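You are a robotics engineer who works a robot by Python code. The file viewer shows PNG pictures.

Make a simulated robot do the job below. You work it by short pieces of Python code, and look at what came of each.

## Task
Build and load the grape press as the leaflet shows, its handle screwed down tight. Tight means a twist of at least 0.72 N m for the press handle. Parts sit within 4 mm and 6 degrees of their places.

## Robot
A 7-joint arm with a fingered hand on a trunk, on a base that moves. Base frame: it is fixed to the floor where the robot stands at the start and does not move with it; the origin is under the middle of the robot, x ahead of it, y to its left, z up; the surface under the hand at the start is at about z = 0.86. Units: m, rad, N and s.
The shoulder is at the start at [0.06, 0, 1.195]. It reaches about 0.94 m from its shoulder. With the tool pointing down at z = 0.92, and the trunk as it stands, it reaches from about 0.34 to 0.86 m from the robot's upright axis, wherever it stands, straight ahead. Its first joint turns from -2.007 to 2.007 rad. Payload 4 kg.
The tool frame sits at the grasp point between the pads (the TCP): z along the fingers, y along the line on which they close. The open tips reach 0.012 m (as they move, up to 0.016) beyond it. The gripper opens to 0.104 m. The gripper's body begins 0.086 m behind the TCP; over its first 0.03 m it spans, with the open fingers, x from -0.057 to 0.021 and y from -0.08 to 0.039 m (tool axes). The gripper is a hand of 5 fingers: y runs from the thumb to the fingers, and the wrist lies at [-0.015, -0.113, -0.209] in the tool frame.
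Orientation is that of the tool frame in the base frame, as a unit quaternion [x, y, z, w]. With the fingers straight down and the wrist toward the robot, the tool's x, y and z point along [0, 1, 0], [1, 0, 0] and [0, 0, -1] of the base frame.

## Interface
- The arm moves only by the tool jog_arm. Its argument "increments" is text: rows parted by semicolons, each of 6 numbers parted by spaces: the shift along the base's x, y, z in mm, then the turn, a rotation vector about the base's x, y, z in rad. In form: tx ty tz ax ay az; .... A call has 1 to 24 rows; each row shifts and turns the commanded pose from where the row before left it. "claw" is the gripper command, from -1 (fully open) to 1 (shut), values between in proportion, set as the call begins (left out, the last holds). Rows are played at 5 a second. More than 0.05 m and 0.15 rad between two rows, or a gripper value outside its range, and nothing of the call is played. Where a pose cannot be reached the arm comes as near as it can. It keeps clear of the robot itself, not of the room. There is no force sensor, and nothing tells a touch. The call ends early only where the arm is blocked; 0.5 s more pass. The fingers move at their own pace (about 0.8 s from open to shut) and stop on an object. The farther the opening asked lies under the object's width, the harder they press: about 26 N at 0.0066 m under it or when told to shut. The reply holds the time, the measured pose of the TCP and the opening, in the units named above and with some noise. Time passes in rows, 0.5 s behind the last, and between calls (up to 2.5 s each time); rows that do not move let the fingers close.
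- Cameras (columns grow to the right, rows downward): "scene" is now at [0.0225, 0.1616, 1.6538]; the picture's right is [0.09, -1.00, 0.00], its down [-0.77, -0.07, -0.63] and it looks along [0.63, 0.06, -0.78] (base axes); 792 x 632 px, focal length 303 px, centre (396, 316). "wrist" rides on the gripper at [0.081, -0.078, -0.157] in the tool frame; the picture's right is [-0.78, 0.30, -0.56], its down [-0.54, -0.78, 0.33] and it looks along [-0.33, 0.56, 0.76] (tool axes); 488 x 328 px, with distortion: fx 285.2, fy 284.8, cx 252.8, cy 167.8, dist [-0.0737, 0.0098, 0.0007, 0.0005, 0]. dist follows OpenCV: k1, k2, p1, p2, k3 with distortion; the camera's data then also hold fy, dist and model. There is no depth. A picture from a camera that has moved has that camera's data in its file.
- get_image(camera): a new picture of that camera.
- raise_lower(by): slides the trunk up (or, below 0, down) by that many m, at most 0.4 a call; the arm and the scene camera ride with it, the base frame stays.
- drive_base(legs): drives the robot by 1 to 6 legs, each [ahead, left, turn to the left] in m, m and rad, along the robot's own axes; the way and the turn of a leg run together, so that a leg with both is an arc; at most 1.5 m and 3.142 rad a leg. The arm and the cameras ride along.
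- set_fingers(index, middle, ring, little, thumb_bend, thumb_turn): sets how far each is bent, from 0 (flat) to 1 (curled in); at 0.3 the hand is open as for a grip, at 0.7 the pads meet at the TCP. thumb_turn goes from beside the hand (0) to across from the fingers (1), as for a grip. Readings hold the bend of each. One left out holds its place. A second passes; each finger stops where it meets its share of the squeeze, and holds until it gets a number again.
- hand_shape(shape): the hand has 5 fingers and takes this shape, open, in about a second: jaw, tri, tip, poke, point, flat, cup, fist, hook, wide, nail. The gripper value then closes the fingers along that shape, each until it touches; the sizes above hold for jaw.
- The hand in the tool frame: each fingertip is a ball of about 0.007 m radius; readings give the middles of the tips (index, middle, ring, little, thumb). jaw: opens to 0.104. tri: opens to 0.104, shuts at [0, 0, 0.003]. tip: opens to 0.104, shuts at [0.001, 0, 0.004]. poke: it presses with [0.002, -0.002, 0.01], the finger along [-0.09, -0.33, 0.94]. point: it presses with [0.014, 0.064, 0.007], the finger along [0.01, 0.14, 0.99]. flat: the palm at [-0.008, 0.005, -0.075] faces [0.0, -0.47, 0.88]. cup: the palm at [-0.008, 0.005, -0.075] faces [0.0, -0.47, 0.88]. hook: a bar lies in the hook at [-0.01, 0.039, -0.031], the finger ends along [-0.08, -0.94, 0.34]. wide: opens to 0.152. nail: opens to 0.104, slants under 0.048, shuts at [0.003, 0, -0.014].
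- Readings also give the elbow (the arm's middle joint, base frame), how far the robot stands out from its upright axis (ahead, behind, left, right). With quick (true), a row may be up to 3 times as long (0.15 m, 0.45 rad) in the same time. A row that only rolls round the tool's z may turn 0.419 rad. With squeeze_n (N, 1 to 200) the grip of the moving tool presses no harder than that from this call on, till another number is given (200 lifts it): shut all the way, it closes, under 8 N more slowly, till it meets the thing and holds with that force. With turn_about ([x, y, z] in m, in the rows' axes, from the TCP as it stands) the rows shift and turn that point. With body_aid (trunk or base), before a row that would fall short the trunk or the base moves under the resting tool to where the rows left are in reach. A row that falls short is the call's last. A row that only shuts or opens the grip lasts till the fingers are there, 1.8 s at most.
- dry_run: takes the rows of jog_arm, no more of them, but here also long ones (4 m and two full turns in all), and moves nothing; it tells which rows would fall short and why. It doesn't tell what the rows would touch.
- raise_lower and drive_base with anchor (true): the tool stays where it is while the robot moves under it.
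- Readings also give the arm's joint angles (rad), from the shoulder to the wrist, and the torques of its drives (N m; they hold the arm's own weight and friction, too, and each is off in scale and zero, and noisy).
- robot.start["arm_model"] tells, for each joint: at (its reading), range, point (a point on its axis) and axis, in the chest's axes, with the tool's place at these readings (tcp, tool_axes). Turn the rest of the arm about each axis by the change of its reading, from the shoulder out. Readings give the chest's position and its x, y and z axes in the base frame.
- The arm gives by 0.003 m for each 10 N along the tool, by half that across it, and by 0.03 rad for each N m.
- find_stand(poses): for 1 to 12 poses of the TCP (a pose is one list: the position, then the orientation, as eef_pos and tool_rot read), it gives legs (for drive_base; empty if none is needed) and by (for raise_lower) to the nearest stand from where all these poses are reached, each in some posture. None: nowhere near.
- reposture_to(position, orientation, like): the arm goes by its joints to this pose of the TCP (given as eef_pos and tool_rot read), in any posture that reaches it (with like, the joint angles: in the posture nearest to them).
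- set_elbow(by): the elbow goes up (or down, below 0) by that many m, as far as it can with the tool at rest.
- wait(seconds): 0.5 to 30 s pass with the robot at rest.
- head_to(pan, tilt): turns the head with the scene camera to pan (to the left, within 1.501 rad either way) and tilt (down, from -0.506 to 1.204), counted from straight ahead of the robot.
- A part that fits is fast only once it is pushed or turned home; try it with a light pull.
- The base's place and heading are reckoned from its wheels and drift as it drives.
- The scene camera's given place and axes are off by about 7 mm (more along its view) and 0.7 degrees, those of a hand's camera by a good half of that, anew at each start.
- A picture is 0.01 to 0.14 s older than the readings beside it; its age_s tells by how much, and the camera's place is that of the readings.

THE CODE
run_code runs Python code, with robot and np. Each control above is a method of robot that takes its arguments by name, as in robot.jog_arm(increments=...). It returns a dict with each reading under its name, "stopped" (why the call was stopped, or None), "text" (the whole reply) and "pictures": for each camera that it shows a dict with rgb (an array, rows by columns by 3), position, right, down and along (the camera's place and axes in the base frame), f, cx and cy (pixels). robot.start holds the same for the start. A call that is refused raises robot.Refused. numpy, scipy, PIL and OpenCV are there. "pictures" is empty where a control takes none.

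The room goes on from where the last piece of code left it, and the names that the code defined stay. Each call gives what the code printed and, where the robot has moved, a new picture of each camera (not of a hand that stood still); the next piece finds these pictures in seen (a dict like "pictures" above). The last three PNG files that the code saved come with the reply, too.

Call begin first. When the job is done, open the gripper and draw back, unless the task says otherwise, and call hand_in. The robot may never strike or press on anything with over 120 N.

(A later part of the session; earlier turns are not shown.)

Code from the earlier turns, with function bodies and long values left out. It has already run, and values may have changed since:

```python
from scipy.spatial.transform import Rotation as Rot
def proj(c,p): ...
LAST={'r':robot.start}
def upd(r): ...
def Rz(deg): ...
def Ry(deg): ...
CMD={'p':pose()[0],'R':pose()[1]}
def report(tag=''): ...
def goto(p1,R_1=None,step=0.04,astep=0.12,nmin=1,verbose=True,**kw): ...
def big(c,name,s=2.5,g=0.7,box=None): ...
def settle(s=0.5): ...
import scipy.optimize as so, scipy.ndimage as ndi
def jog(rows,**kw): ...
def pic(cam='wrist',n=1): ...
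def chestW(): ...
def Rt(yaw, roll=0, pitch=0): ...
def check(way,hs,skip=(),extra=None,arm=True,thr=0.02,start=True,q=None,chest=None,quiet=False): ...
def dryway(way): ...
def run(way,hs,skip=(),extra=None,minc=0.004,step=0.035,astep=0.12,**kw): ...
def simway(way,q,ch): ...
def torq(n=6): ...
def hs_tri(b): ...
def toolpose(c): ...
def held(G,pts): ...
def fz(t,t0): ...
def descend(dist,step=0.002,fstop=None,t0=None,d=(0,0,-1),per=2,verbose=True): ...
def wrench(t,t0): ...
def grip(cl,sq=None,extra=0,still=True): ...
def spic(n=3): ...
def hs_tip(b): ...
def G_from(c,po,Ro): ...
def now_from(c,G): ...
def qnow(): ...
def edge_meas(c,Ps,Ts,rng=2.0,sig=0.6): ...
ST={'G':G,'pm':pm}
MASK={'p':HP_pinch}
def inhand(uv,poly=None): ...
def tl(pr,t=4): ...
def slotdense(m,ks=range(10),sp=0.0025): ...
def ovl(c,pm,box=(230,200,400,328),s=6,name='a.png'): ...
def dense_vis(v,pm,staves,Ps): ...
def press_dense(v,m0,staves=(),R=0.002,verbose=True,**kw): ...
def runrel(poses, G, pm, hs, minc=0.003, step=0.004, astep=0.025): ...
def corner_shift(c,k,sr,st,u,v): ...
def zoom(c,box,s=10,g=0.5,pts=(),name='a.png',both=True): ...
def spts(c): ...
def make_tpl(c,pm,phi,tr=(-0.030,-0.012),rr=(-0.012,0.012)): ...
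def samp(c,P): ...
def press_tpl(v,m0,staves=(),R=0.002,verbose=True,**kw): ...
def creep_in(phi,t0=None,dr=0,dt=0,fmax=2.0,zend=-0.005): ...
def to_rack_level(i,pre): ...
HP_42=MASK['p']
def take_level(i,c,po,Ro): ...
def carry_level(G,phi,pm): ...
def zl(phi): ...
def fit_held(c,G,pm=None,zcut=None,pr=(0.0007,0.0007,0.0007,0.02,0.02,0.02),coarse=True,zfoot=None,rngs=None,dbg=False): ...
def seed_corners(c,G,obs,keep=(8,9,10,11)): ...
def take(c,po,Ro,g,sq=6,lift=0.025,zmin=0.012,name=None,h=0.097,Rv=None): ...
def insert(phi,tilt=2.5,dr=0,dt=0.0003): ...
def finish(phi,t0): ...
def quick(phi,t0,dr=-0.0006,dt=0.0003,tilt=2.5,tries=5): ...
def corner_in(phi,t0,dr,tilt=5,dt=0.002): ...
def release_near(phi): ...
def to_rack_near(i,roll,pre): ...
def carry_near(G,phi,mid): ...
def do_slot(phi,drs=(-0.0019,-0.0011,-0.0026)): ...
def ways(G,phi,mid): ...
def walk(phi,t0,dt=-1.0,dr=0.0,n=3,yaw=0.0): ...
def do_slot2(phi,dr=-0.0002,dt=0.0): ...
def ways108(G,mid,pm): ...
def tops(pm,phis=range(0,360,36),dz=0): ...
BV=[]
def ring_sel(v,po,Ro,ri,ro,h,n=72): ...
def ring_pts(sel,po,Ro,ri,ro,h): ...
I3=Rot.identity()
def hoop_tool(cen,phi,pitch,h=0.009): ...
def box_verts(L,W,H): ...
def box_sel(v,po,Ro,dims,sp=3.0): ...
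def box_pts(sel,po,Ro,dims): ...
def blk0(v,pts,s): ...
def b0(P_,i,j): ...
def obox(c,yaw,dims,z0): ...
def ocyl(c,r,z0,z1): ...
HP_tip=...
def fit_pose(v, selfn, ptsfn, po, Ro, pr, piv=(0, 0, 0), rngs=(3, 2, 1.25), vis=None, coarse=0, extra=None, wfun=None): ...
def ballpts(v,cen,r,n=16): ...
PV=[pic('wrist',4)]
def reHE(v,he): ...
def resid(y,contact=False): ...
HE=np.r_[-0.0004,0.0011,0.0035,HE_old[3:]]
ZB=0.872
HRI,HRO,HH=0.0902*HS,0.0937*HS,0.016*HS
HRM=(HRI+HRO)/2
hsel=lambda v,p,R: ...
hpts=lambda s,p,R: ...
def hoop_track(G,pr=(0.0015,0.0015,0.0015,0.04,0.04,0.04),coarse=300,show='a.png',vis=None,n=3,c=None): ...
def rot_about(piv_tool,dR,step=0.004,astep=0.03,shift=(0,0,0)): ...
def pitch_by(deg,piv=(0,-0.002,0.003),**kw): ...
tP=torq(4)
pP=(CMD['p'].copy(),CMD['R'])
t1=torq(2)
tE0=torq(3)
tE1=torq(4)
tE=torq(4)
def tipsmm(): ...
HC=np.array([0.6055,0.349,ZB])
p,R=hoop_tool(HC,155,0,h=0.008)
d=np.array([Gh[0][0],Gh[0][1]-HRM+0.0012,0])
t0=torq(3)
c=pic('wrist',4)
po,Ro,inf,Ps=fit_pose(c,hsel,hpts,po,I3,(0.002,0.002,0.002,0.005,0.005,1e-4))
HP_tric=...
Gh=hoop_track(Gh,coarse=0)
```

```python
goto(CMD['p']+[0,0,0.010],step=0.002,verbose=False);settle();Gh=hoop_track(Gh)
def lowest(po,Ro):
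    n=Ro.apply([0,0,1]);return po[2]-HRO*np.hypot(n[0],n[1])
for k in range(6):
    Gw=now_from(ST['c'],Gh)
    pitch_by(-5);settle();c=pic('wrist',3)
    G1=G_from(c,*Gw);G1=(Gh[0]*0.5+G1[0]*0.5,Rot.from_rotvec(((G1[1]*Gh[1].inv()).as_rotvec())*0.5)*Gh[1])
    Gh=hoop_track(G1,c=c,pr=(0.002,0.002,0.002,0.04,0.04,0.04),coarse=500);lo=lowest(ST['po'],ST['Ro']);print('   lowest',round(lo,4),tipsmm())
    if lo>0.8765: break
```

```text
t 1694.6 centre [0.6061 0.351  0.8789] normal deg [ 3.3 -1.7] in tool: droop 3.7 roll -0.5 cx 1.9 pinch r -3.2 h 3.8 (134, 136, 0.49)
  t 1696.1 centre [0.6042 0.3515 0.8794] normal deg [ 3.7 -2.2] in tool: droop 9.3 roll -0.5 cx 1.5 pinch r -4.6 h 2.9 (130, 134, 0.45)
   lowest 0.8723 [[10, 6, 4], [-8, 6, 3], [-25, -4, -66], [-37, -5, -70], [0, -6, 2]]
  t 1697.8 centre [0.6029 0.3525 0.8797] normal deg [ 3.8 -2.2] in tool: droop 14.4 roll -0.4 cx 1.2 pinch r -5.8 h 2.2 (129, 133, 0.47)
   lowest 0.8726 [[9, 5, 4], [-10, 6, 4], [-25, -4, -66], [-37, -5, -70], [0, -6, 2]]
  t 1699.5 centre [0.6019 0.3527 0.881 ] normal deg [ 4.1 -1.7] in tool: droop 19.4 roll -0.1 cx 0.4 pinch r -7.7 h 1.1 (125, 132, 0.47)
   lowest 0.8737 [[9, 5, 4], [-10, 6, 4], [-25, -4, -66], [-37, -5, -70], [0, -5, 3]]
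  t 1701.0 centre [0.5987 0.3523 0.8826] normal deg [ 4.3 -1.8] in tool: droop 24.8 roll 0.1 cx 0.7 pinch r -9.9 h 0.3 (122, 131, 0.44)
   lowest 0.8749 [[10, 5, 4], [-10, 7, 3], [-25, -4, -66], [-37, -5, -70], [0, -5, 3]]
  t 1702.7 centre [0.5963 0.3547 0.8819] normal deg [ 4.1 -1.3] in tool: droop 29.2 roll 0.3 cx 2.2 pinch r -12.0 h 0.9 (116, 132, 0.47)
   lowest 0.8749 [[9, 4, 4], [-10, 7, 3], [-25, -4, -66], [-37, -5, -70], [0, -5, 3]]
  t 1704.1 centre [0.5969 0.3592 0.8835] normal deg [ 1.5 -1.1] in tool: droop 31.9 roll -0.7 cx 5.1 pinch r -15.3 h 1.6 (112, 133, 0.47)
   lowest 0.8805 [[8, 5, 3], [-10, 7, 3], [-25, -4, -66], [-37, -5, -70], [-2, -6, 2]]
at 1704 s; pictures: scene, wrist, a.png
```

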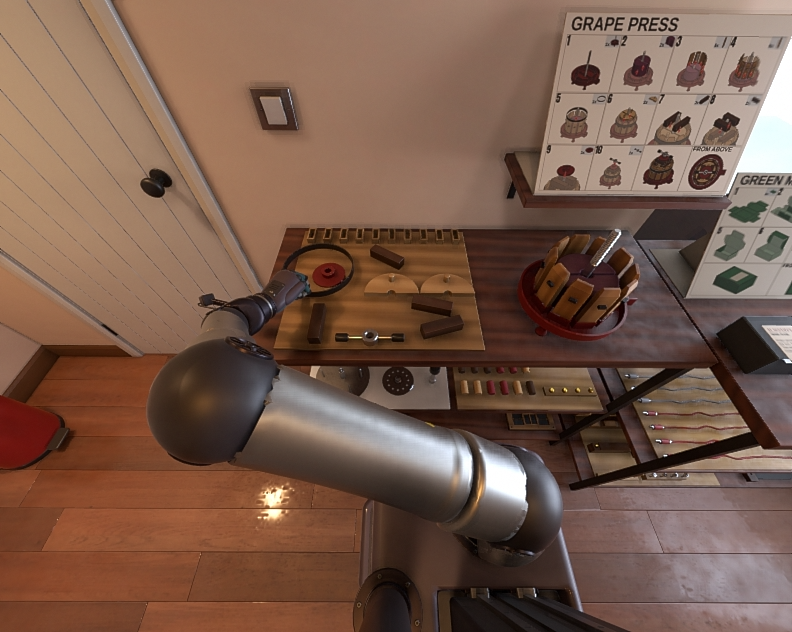

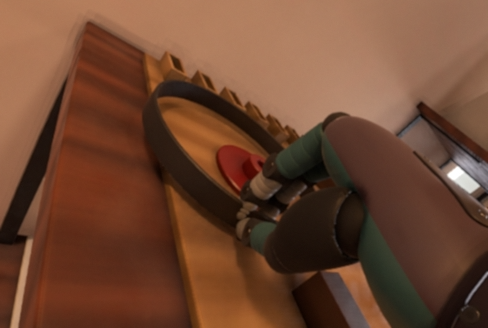

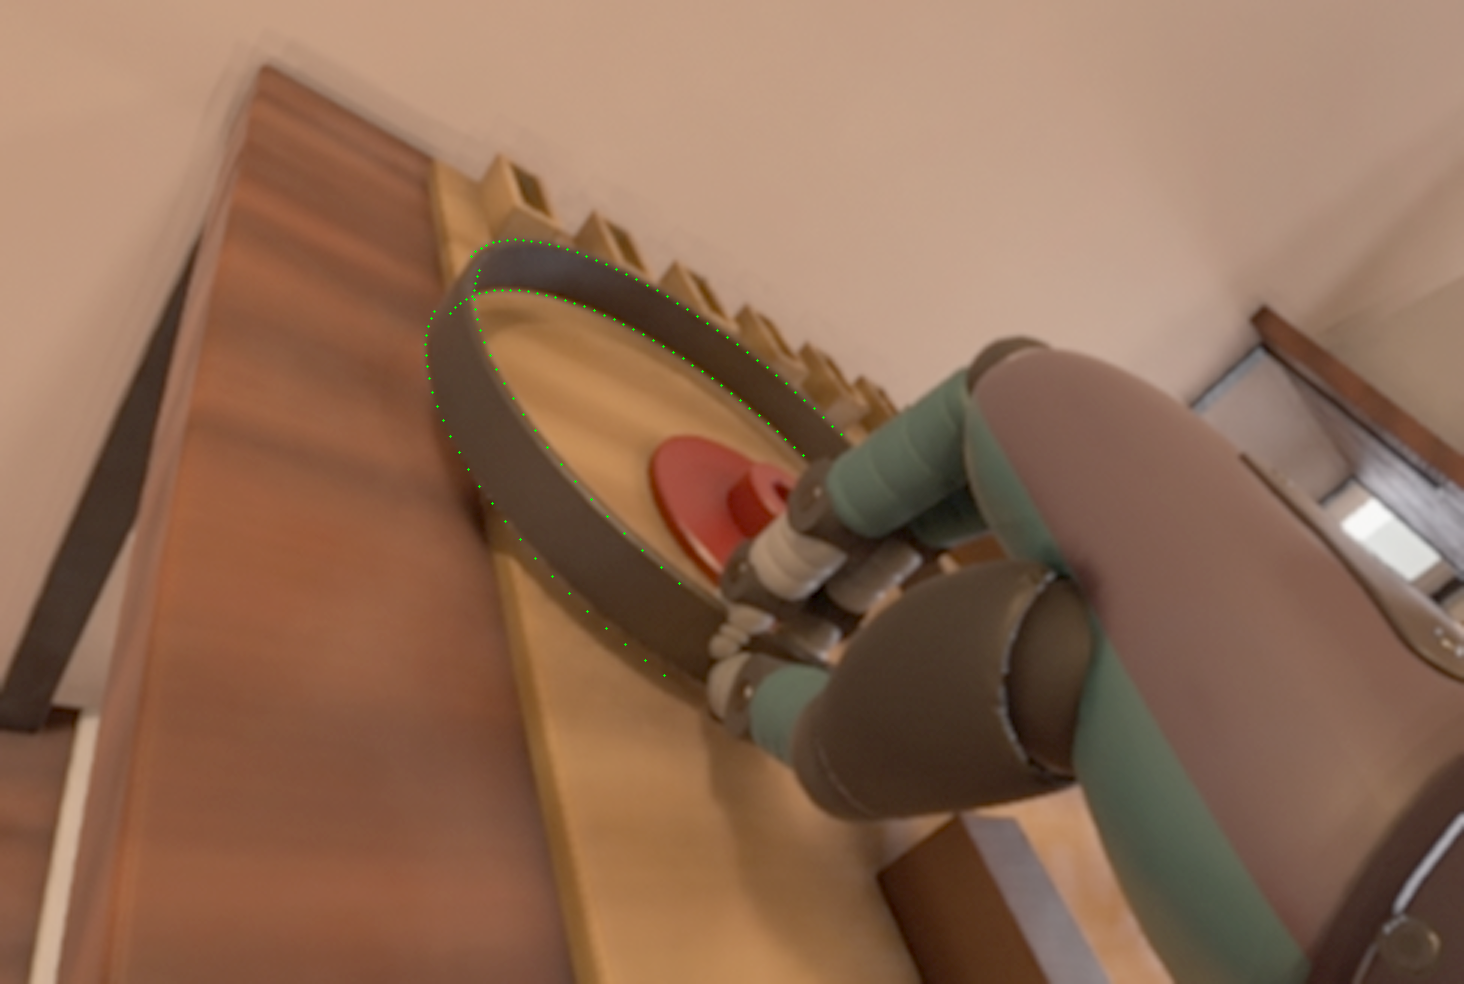

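```python
c=pic('wrist',4);s1=spic(4)
pt,Rt_=toolpose(c)
def pinch_pen(p,R):
    u=R.inv().apply(pt+Rt_.apply([0,-0.0005,0.003])-p);return [(np.linalg.norm(u[:2])-HRM)/0.0003]
po,Ro,inf,Ps=fit_pose(c,hsel,hpts,ST['po']+[0.01,-0.005,-0.004],ST['Ro'],(0.01,0.01,0.01,0.05,0.05,1e-4),rngs=(3,2.5,2,1.5),extra=pinch_pen);print(po,np.degrees(Ro.apply([0,0,1])),inf,Ro.inv().apply(pt+Rt_.apply([0,0,0.003])-po))
zoom(c,(135,70,295,250),6,0.5,[(Ps,(0,255,0))]);big(s1,'b.png',10,0.6,(275,232,375,312));
```

```text
[0.6105 0.3543 0.8789] [ 1.8056 -0.1966 57.267 ] (110, 138, 0.63) [-0.085   0.0358  0.0058]
at 1704 s; pictures: a.png, b.png
```

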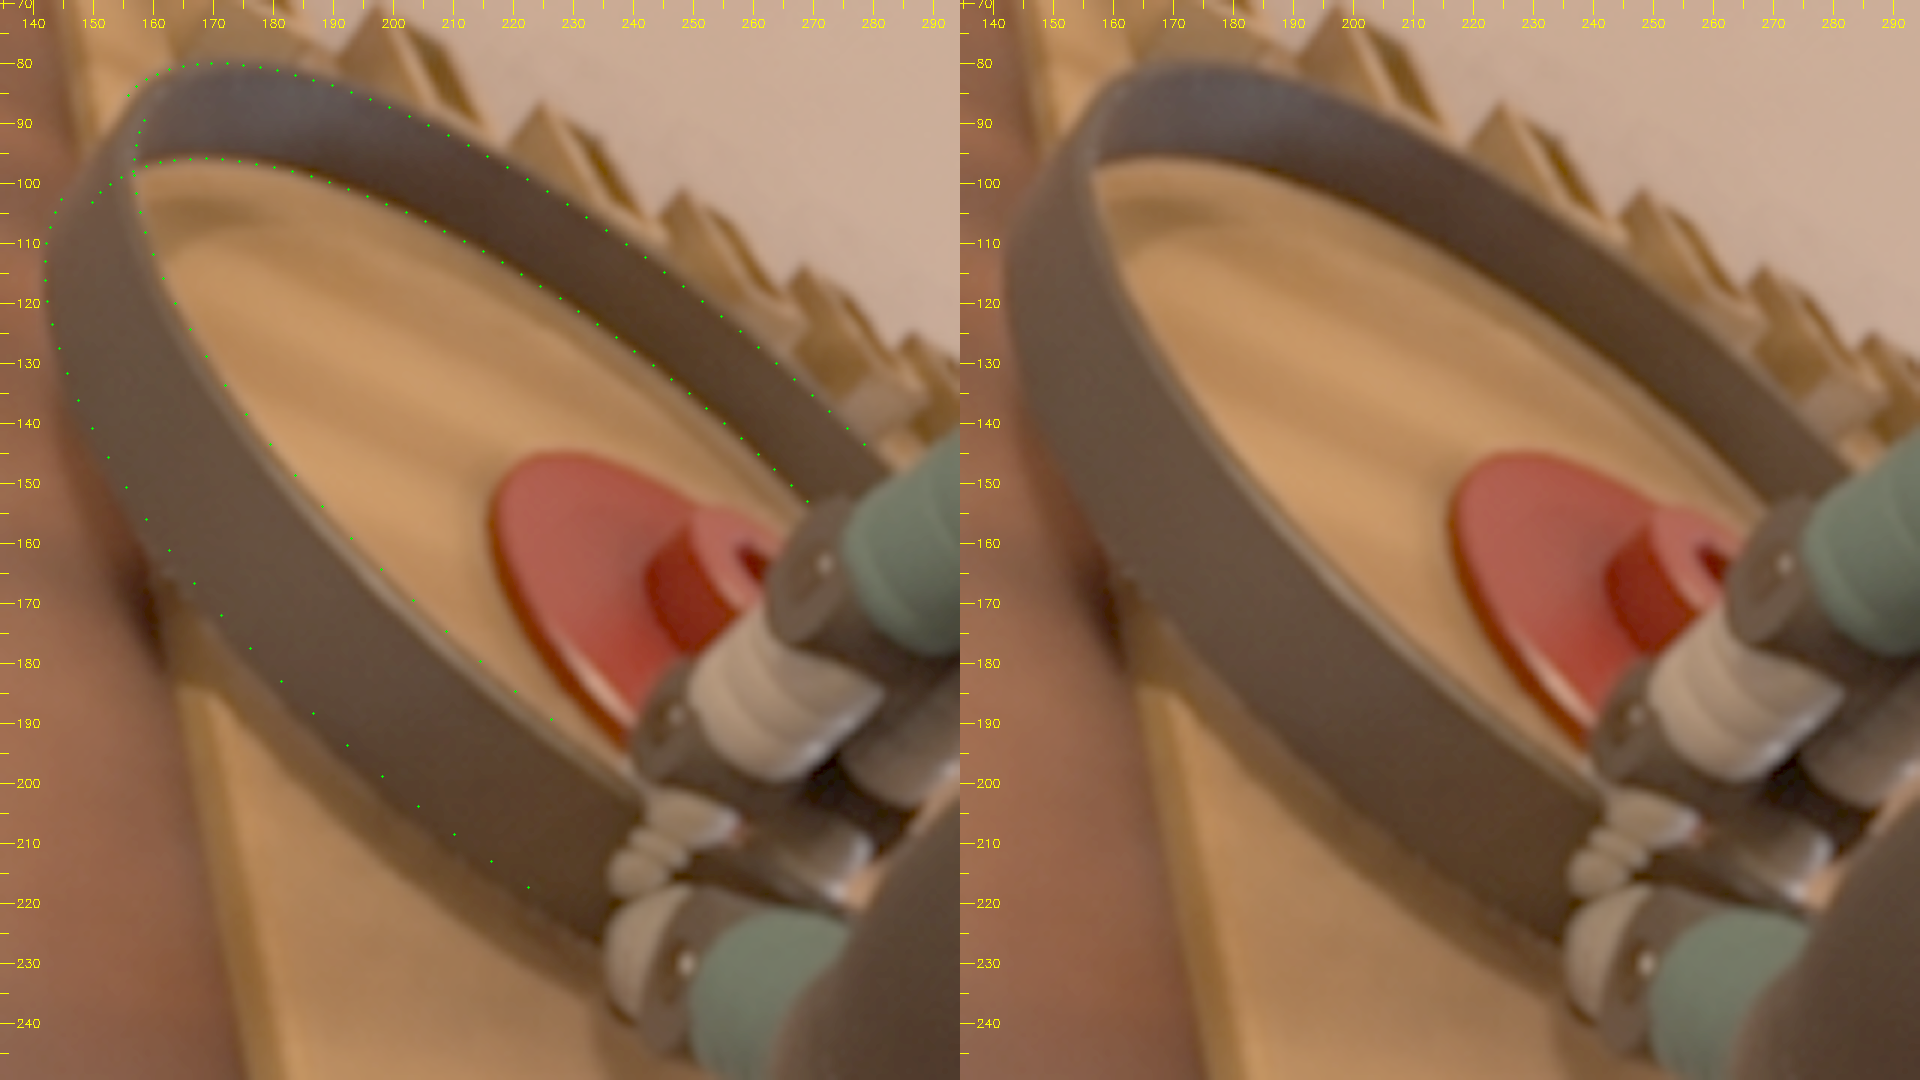

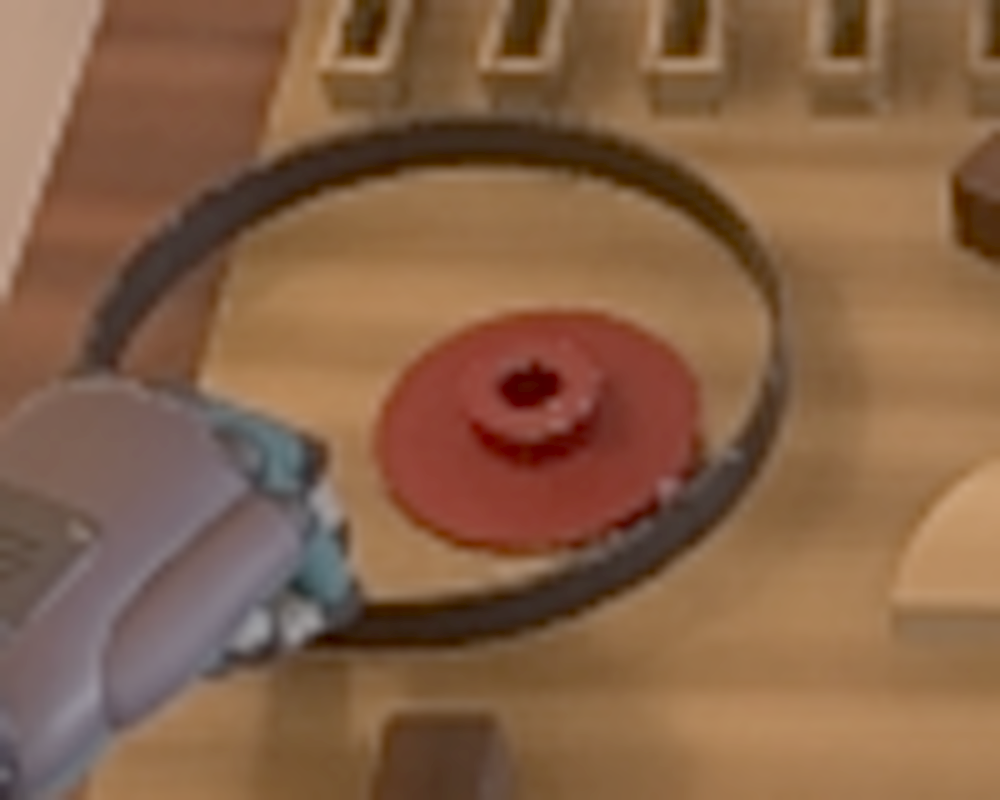

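```python
def ringx_pts(sel,po,Ro,y):
    ri,t,h,cone=y;a=sel[:,0];k=sel[:,1].astype(int);r=np.array([ri+cone,ri+cone+t,ri,ri+t])[k];z=np.array([0,0,h,h])[k]
    return po+Ro.apply(np.stack([r*np.cos(a),r*np.sin(a),z],1)),Ro.apply(np.stack([-np.sin(a),np.cos(a),0*a],1))
vs=[reHE(v,HE) for v in (BV[2],BV[3],PV[0],PV[3],PV[5],PV[8])]+[c]
masks=[HP_42]*2+[HP_tip.astype(np.float32).reshape(-1,1,2)]*4+[HP_tric]
X=[]
for v,m in zip(vs[:-1],masks):
    MASK['p']=m;p_,R_,inf,_=fit_pose(v,hsel,hpts,np.array([0.602,0.33,0.872]),I3,(0.01,0.01,0.006,0.02,0.02,1e-4),coarse=300);X.append(np.r_[p_,R_.as_rotvec()[:2]])
MASK['p']=HP_tric
X.append(np.r_[ST['po'],(lambda n:[-n[1],n[0]])(ST['Ro'].apply([0,0,1]))]);X=np.array(X)
for free_cone in (0,1):
    y=np.array([HRI,HRO-HRI,HH,0.]);Xx=X.copy()
    for rng in (3,2.5,2,1.5,1.25):
        ms=[]
        for v,m,x in zip(vs,masks,Xx):
            R_=Rot.from_rotvec([x[3],x[4],0]);sel=ring_sel(v,x[:3],R_,y[0],y[0]+y[1],y[2],n=120);Ps,Ts=ringx_pts(sel,x[:3],R_,y);q,nn,ok,w=edge_meas(v,Ps,Ts,rng);ok&=~inhand(q,m);ms.append((sel[ok],q[ok],nn[ok]))
        def res(z,split=False):
            out=[]
            for i,(v,(sel,q,nn)) in enumerate(zip(vs,ms)):
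                x=z[4+5*i:9+5*i];e=((proj(v,ringx_pts(sel,x[:3],Rot.from_rotvec([x[3],x[4],0]),z[:4])[0])-q)*nn).sum(1)/0.4;out.append(e*0.4 if split else e/np.sqrt(np.sqrt(1+e*e)))
            if split: return out
            return np.r_[np.concatenate(out),(z[0]-HRI)/1e-5,z[3]/(0.01 if free_cone else 1e-6)]
        s=so.least_squares(res,np.r_[y,Xx.ravel()],x_scale=0.001);y=s.x[:4];Xx=s.x[4:].reshape(-1,5)
    print('y mm',np.round(y*1000,2),[round(float(np.median(np.abs(e))),2) for e in res(s.x,True)]);print(np.round(np.c_[Xx[:,:3],np.degrees(Xx[:,3:])],4))
    x=Xx[-1];R_=Rot.from_rotvec([x[3],x[4],0]);u=R_.inv().apply(pt+Rt_.apply([0,-0.0005,0.003])-x[:3]);print('pinch r,h',np.linalg.norm(u[:2]),u[2])
zoom(c,(135,70,295,250),6,0.5,[(ringx_pts(ms[-1][0],x[:3],R_,y)[0],(0,255,0))])
```

```text
y mm [91.1   3.06 17.81  0.  ] [0.13, 0.13, 0.12, 0.12, 0.12, 0.13, 0.13]
[[ 0.6039  0.3284  0.8706 -0.6108 -0.0319]
 [ 0.6053  0.3265  0.8694 -0.385  -0.1227]
 [ 0.6017  0.3293  0.8684 -0.2226  0.1218]
 [ 0.6023  0.3295  0.8688 -0.3266  0.1673]
 [ 0.6012  0.3296  0.8699 -0.2075  0.1748]
 [ 0.6022  0.3295  0.8709 -0.5366 -0.2204]
 [ 0.6087  0.3552  0.8784  0.3304  1.2791]]
pinch r,h 0.09058619229148161 0.006861009860560243
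y mm [91.1   3.05 17.85  0.04] [0.13, 0.13, 0.11, 0.12, 0.12, 0.14, 0.14]
[[ 0.6039  0.3284  0.8705 -0.6461 -0.0939]
 [ 0.6053  0.3264  0.8693 -0.3828 -0.1212]
 [ 0.6018  0.3292  0.8683 -0.2359  0.1059]
 [ 0.6024  0.3294  0.8687 -0.341   0.1541]
 [ 0.6012  0.3296  0.8698 -0.2164  0.1787]
 [ 0.6023  0.3294  0.8708 -0.5465 -0.237 ]
 [ 0.609   0.355   0.8782  0.314   1.2503]]
pinch r,h 0.09092740251113601 0.007071425141709406
at 1704 s; pictures: a.png
```

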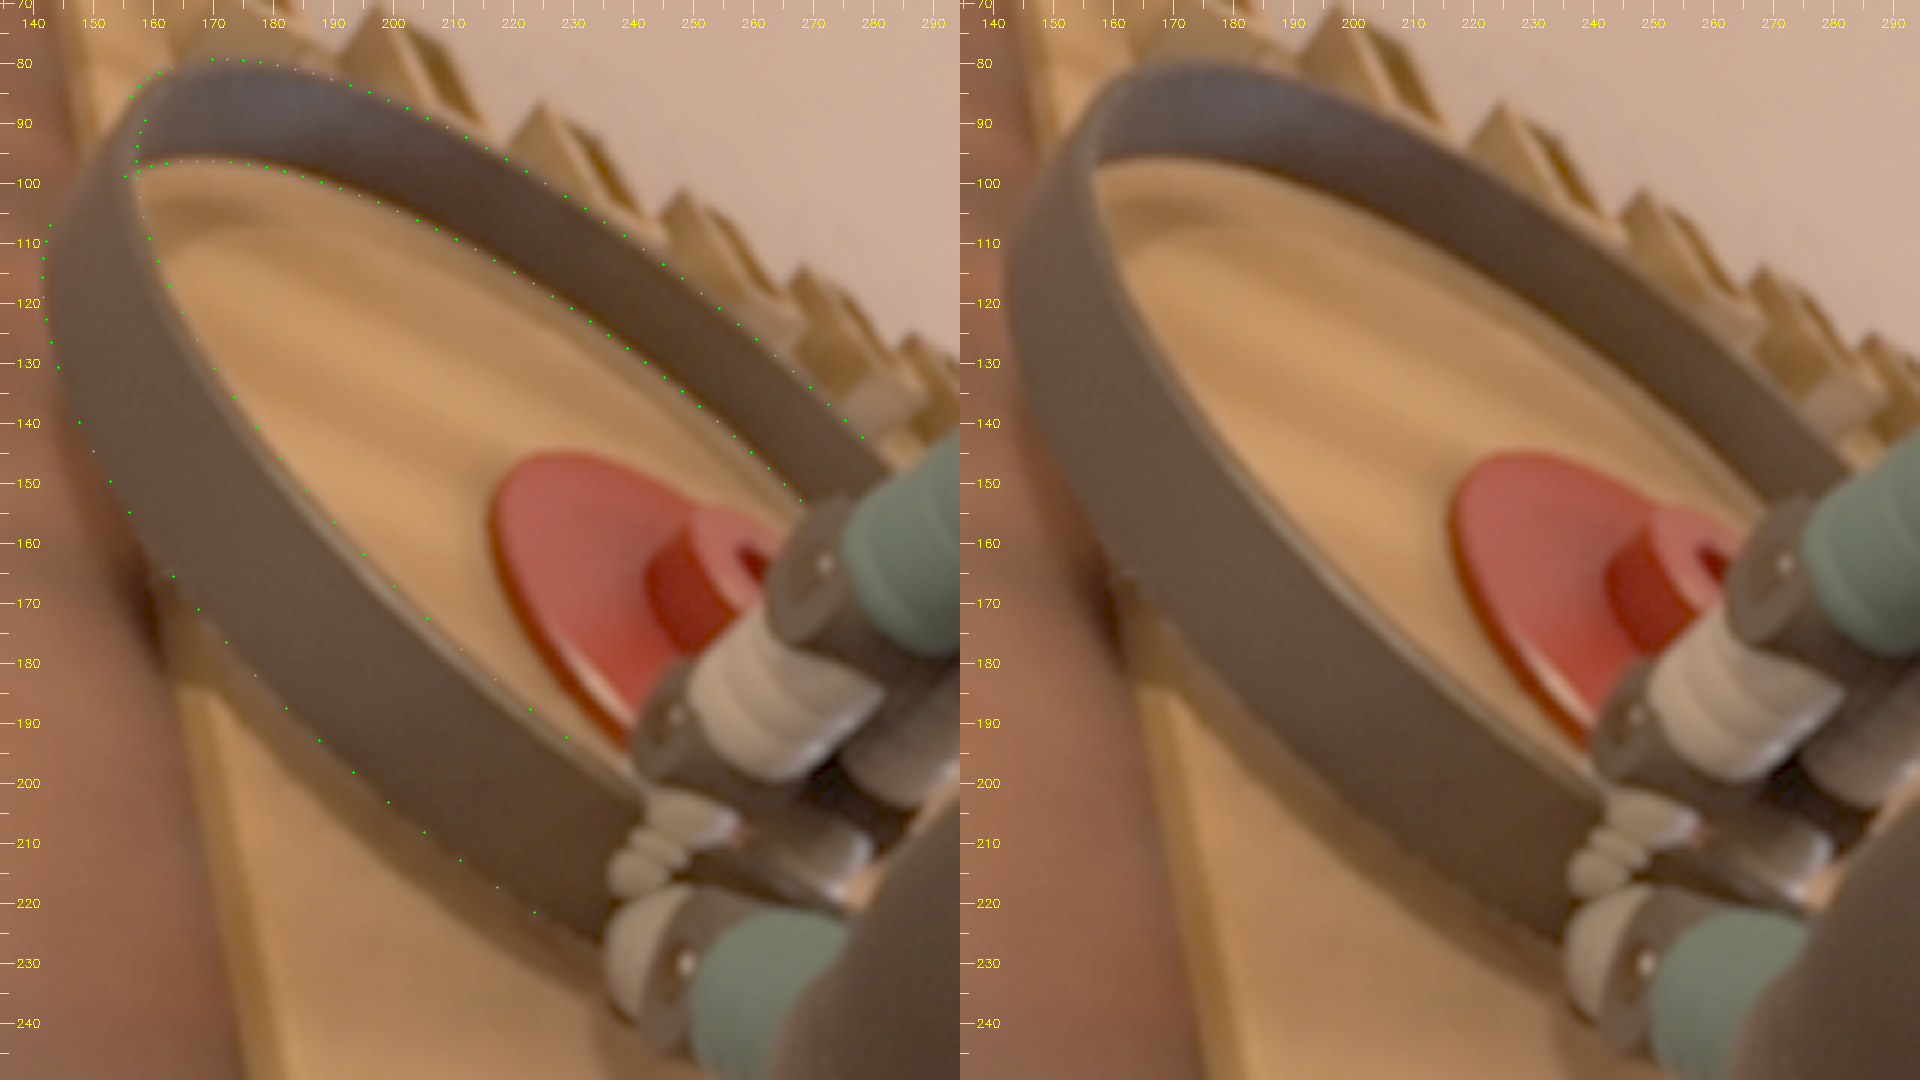

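```python
HRI,HRO,HH=0.0911,0.09416,0.0178;HRM=(HRI+HRO)/2
MASK['p']=HP_tip.astype(np.float32).reshape(-1,1,2);rows=[]
for v in PV:
    v=reHE(v,HE);p_,R_,inf,Ps=fit_pose(v,hsel,hpts,np.array([0.602,0.3295,0.869]),I3,(0.005,0.005,0.005,0.02,0.02,1e-4),rngs=(2,1.5,1.25));rows.append((v['position'],p_))
Cc=np.array([r[0] for r in rows]);Pf=np.array([r[1] for r in rows]);print(Pf)
def res(x): return (Cc+x[0]*Rot.from_rotvec(x[4:7]).apply(Pf-Cc)-x[1:4]).ravel()
s=so.least_squares(lambda x:res(np.r_[x,0,0,0]),[1,0.6,0.33,0.88]);print(s.x,np.sqrt((s.fun**2).mean()))
s=so.least_squares(res,[1,0.6,0.33,0.88,0,0,0]);print(s.x,np.sqrt((s.fun**2).mean()))
MASK['p']=HP_tric
Gh=hoop_track(G_from(c,x[:3],Rot.from_rotvec([x[3],x[4],0])),coarse=0,c=c,show=None)
for k in range(3):
    settle(4);Gh=hoop_track(Gh,coarse=0,pr=(0.002,0.002,0.002,0.02,0.02,0.02),show=None);print(tipsmm())
```

```text
[[0.6017 0.3293 0.8684]
 [0.6024 0.3297 0.8698]
 [0.6016 0.3286 0.8681]
 [0.6023 0.3295 0.8689]
 [0.6023 0.3277 0.8681]
 [0.6013 0.3296 0.8697]
 [0.6021 0.3296 0.8683]
 [0.6016 0.3283 0.8673]
 [0.6022 0.3295 0.8711]
 [0.6012 0.3293 0.869 ]]
[0.9903 0.6007 0.3306 0.871 ] 0.0006969426208078998
[ 0.9904  0.603   0.3283  0.8738 -0.016  -0.0042  0.0094] 0.000556487501870063
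  t 1704.1 centre [0.609  0.3551 0.8783] normal deg [ 1.3 -0.3] in tool: droop 31.4 roll -0.0 cx 6.4 pinch r -2.2 h 7.1 (129, 138, 0.34)
  t 1708.1 centre [0.6091 0.3559 0.878 ] normal deg [ 1.4 -0.7] in tool: droop 31.6 roll -0.4 cx 7.3 pinch r -2.2 h 7.1 (131, 138, 0.4)
[[8, 5, 3], [-9, 7, 4], [-25, -4, -66], [-37, -5, -70], [-2, -6, 2]]
  t 1712.1 centre [0.6092 0.3568 0.8781] normal deg [1.5 0. ] in tool: droop 31.4 roll 0.4 cx 8.1 pinch r -2.5 h 7.2 (129, 139, 0.38)
[[9, 4, 4], [-7, 7, 4], [-25, -4, -66], [-37, -5, -70], [0, -6, 2]]
  t 1716.1 centre [0.6123 0.354  0.8779] normal deg [0.9 1.2] in tool: droop 30.4 roll 1.2 cx 6.8 pinch r 1.3 h 8.8 (99, 139, 0.45)
[[9, 5, 4], [-9, 5, 5], [-25, -4, -66], [-37, -5, -70], [0, -6, 3]]
at 1716 s; pictures: scene, wrist
```

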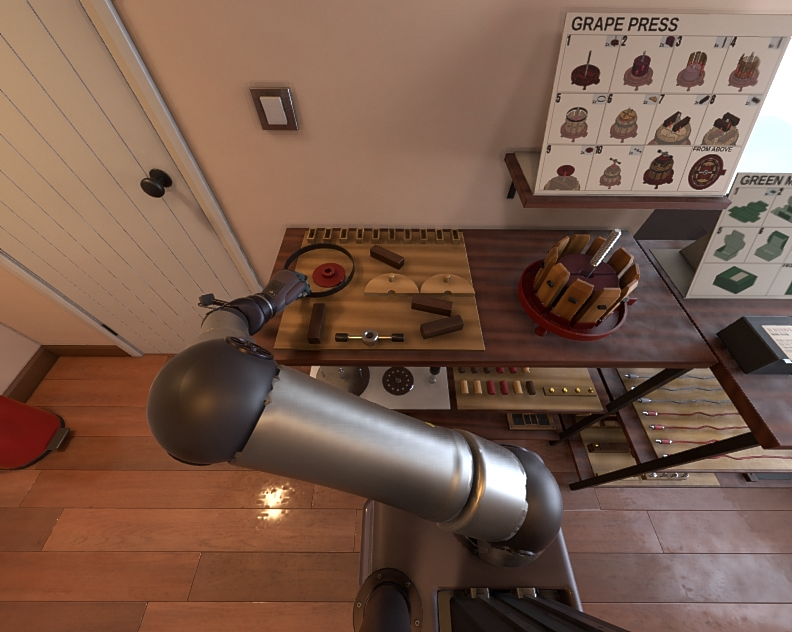

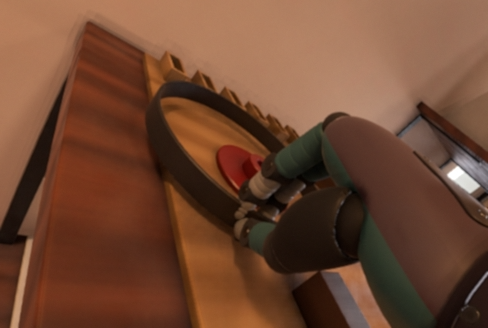

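```python
HRI,HRO,HH=0.0902,0.0932,0.0176;HRM=(HRI+HRO)/2;ZB=0.8712
for k in range(8):
    Gh=hoop_track(Gh,coarse=400,pr=(0.0015,0.0015,0.0015,0.02,0.02,0.04),show='a.png',n=2);print(tipsmm());settle(1)
```

```text
t 1716.1 centre [0.6085 0.3535 0.8793] normal deg [0.5 0.4] in tool: droop 30.4 roll 0.3 cx 4.8 pinch r -1.2 h 7.6 (129, 137, 0.35)
[[9, 5, 4], [-9, 5, 5], [-25, -4, -66], [-37, -5, -70], [0, -6, 3]]
  t 1717.1 centre [0.607  0.3541 0.88  ] normal deg [0.6 0.3] in tool: droop 30.5 roll 0.2 cx 4.7 pinch r -2.8 h 6.8 (128, 136, 0.34)
[[9, 5, 4], [-9, 5, 5], [-25, -4, -66], [-37, -5, -70], [0, -6, 3]]
  t 1718.1 centre [0.6064 0.3543 0.8801] normal deg [0.8 0.5] in tool: droop 30.6 roll 0.5 cx 4.7 pinch r -3.4 h 6.5 (125, 136, 0.33)
[[9, 5, 4], [-9, 5, 5], [-25, -4, -66], [-37, -5, -70], [0, -6, 3]]
  t 1719.1 centre [0.6061 0.3545 0.8803] normal deg [0.8 0.5] in tool: droop 30.6 roll 0.5 cx 4.6 pinch r -3.8 h 6.3 (128, 136, 0.33)
[[9, 5, 4], [-9, 5, 5], [-25, -4, -66], [-37, -5, -70], [0, -6, 3]]
  t 1720.1 centre [0.6058 0.3546 0.8804] normal deg [0.8 0.5] in tool: droop 30.6 roll 0.5 cx 4.6 pinch r -4.1 h 6.2 (127, 136, 0.33)
[[9, 5, 4], [-9, 5, 5], [-25, -4, -66], [-37, -5, -70], [0, -6, 3]]
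  t 1721.1 centre [0.6052 0.3535 0.8799] normal deg [ 0.7 -0. ] in tool: droop 30.7 roll 0.0 cx 3.4 pinch r -4.2 h 6.5 (121, 136, 0.32)
[[7, 5, 4], [-9, 5, 5], [-25, -4, -66], [-37, -5, -70], [0, -6, 3]]
  t 1722.1 centre [0.6054 0.3534 0.8799] normal deg [0.7 0. ] in tool: droop 30.6 roll 0.0 cx 3.3 pinch r -4.0 h 6.6 (120, 136, 0.31)
[[7, 5, 4], [-9, 5, 5], [-25, -4, -66], [-37, -5, -70], [0, -6, 3]]
  t 1723.1 centre [0.6057 0.3532 0.8797] normal deg [0.6 0. ] in tool: droop 30.6 roll -0.0 cx 3.3 pinch r -3.6 h 7.0 (117, 136, 0.31)
[[7, 5, 4], [-9, 5, 5], [-25, -4, -66], [-37, -5, -70], [0, -6, 3]]
at 1724 s; pictures: scene, wrist, a.png
```

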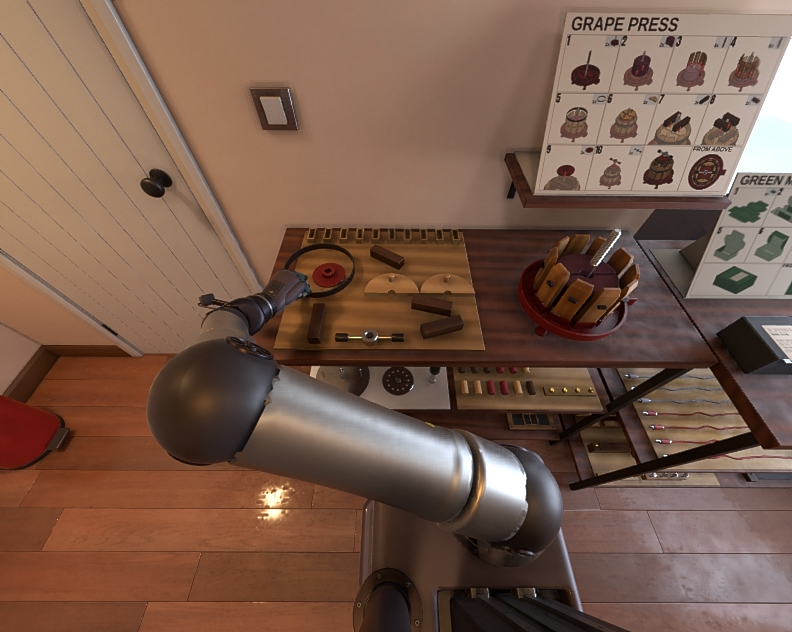

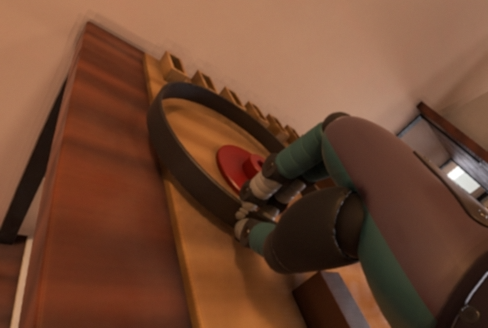

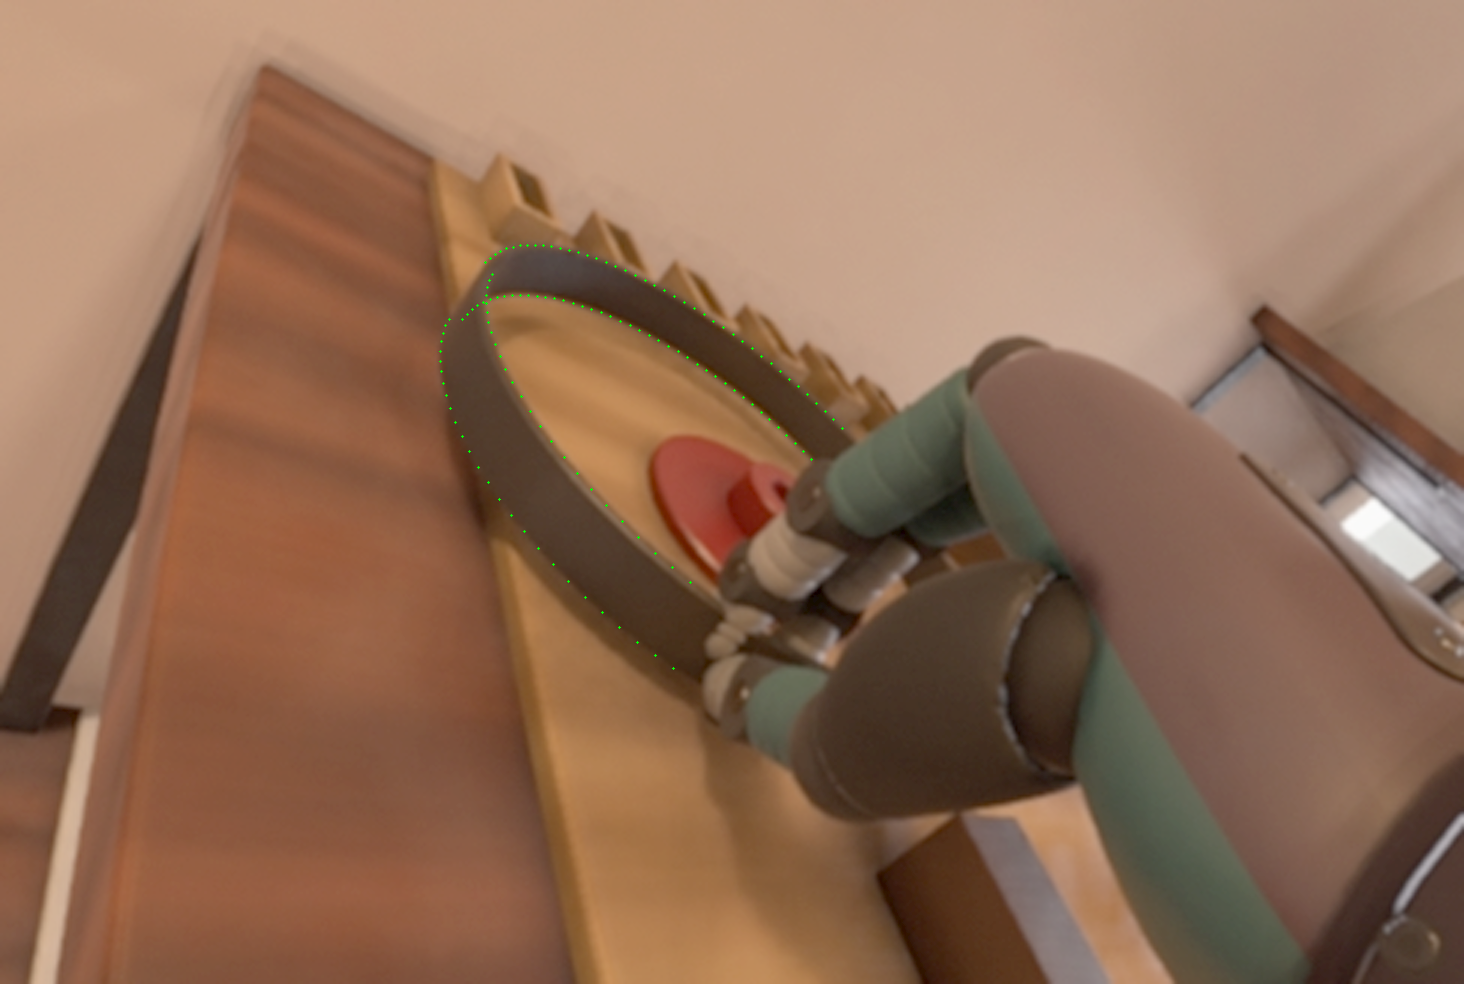

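```python
def ringS(G): return held(G,[[HRM*np.cos(a),HRM*np.sin(a),HH/2,0.0095] for a in np.radians(np.arange(0,360,8))])
Rh0=CMD['R'];Gc=(Gh[0].copy(),Gh[1]);cen0=CMD['p']+Rh0.apply(Gc[0]);print(cen0)
def hoop_at(cen,yaw,extra_pitch=0):
    R=Rt(yaw,0,-30+extra_pitch);return np.array(cen)-R.apply(Gc[0]),R
way=[hoop_at([0.606,0.353,0.935],-25),hoop_at([0.58,0.20,0.935],-35),hoop_at([0.52,0.06,0.935],-70),hoop_at([0.494,0.0,0.95],-90),hoop_at([0.494,-0.02,1.135],-90),hoop_at([0.492,-0.278,1.135],-90),hoop_at([0.492,-0.278,1.05],-90)]
print(*simway([(CMD['p'],CMD['R'])]+way,qnow(),chestW())[0],sep='\n');check(way,hs_tri(0.7),extra=ringS(Gc),thr=0.05,start=False,q=qnow());print(dryway(way))
```

```text
[0.6064 0.3518 0.8834]
[0] amp 1.0 mg 0.57 q6min 0.96 e 0.000 q [-1.38  0.89 -0.56  1.42 -0.92  1.    2.04]
[1] amp 1.2 mg 0.54 q6min 0.94 e 0.000 q [-1.42  0.74 -0.67  1.78 -0.98  0.94  2.2 ]
[2] amp 0.4 mg 0.55 q6min 0.98 e 0.000 q [-1.24  0.81 -0.68  1.66 -0.65  1.3   2.19]
[3] amp 0.5 mg 0.51 q6min 1.34 e 0.000 q [-1.08  0.86 -0.72  1.52 -0.5   1.5   2.16]
[4] amp 0.6 mg 0.26 q6min 1.52 e 0.000 q [-1.11  0.59 -0.84  1.37 -0.68  1.74  1.86]
[5] amp 1.0 mg 0.29 q6min 1.23 e 0.000 q [-0.81  0.38 -1.    1.67 -0.91  1.23  1.75]
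[6] amp 0.9 mg 0.71 q6min 1.08 e 0.000 q [-0.77  0.52 -0.96  1.8  -0.88  1.08  1.93]
clearance: {'st108': (11, 'thumb', 5), 'st-72': (12, 'held', 5), 'st-36': (12, 'held', 5), 'st252': (12, 'held', 5), 'st0': (12, 'held', 5), 'st216': (12, 'held', 5), 'st180': (12, 'held', 5), 'st36': (12, 'held', 5), 'st72': (13, 'held', 5), 'st144': (13, 'held', 5), 'ledge': (15, 'held', 5), 'rod': (17, 'held', 4), 'knob1': (25, 'held', 1), 'knob0': (26, 'held', 0), 'b3': (28, 'held', 0), 'b1': (29, 'held', 1), 'b2': (29, 'held', 1), 'leaflet': (29, 'held', 5), 'b0': (36, 'thumb', 0), 'boss': (38, 'held', 0), 'rack': (40, 'held', 0), 'lid1': (42, 'held', 1), 'lid0': (43, 'held', 1), 'handle': (45, 'held', 1), 'plate': (49, 'held', 0)} ik err 0.0000 margin 0.38 minq6 0.90 q [-0.95  0.77 -1.33  1.8  -0.51  0.9   1.68]
every row is in reach
at 1724 s; pictures: scene, wrist
```

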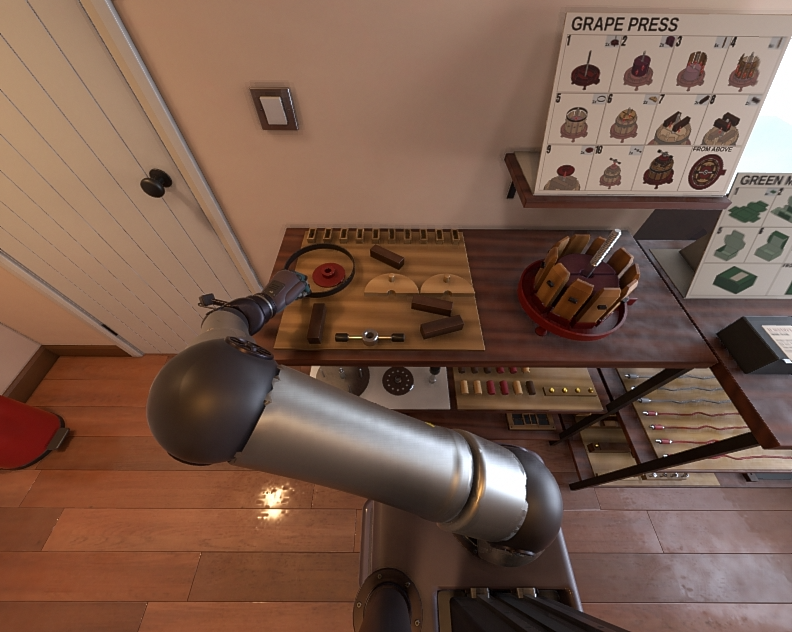

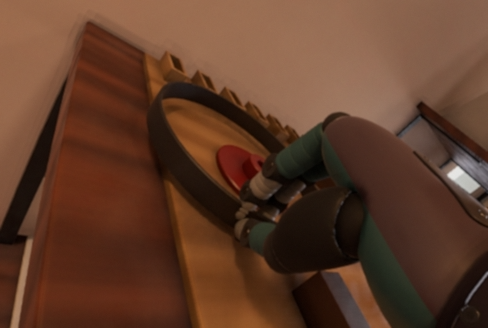

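```python
goto(*way[0],step=0.004,verbose=False);settle();Gh=hoop_track(Gh,coarse=400,pr=(0.0015,0.0015,0.0015,0.02,0.02,0.04),show=None,n=2)
assert lowest(ST['po'],ST['Ro'])>0.915
run(way[1:4],hs_tri(0.7),extra=ringS(Gc),step=0.010,astep=0.035);settle();Gh=hoop_track(Gh,coarse=400,pr=(0.0015,0.0015,0.0015,0.02,0.02,0.04),n=3);print(tipsmm())
```

```text
t 1727.6 centre [0.6035 0.3552 0.9342] normal deg [0.9 0.6] in tool: droop 30.6 roll 0.7 cx 2.3 pinch r -4.7 h 5.8 (125, 134, 0.28)
clearance: {} ik err 0.0000 margin 0.53 minq6 0.97 q [-1.13  0.9  -0.81  1.52 -0.44  1.48  2.11]
 cmd [0.4907 0.0895 0.9604] err mm [-3.3  3.  -1.9] deg [-0.4  0.1  0.2] w 0.0001 q [-1.09  0.86 -0.72  1.53 -0.5   1.51  2.17]
  t 1737.7 centre [0.489  0.0006 0.9479] normal deg [ 1.6 -0.6] in tool: droop 31.0 roll 1.5 cx 0.9 pinch r -2.9 h 7.6 (110, 134, 0.47)
[[7, 5, 4], [-9, 6, 3], [-25, -4, -66], [-37, -5, -70], [-1, -7, 2]]
at 1738 s; pictures: scene, wrist, a.png
```

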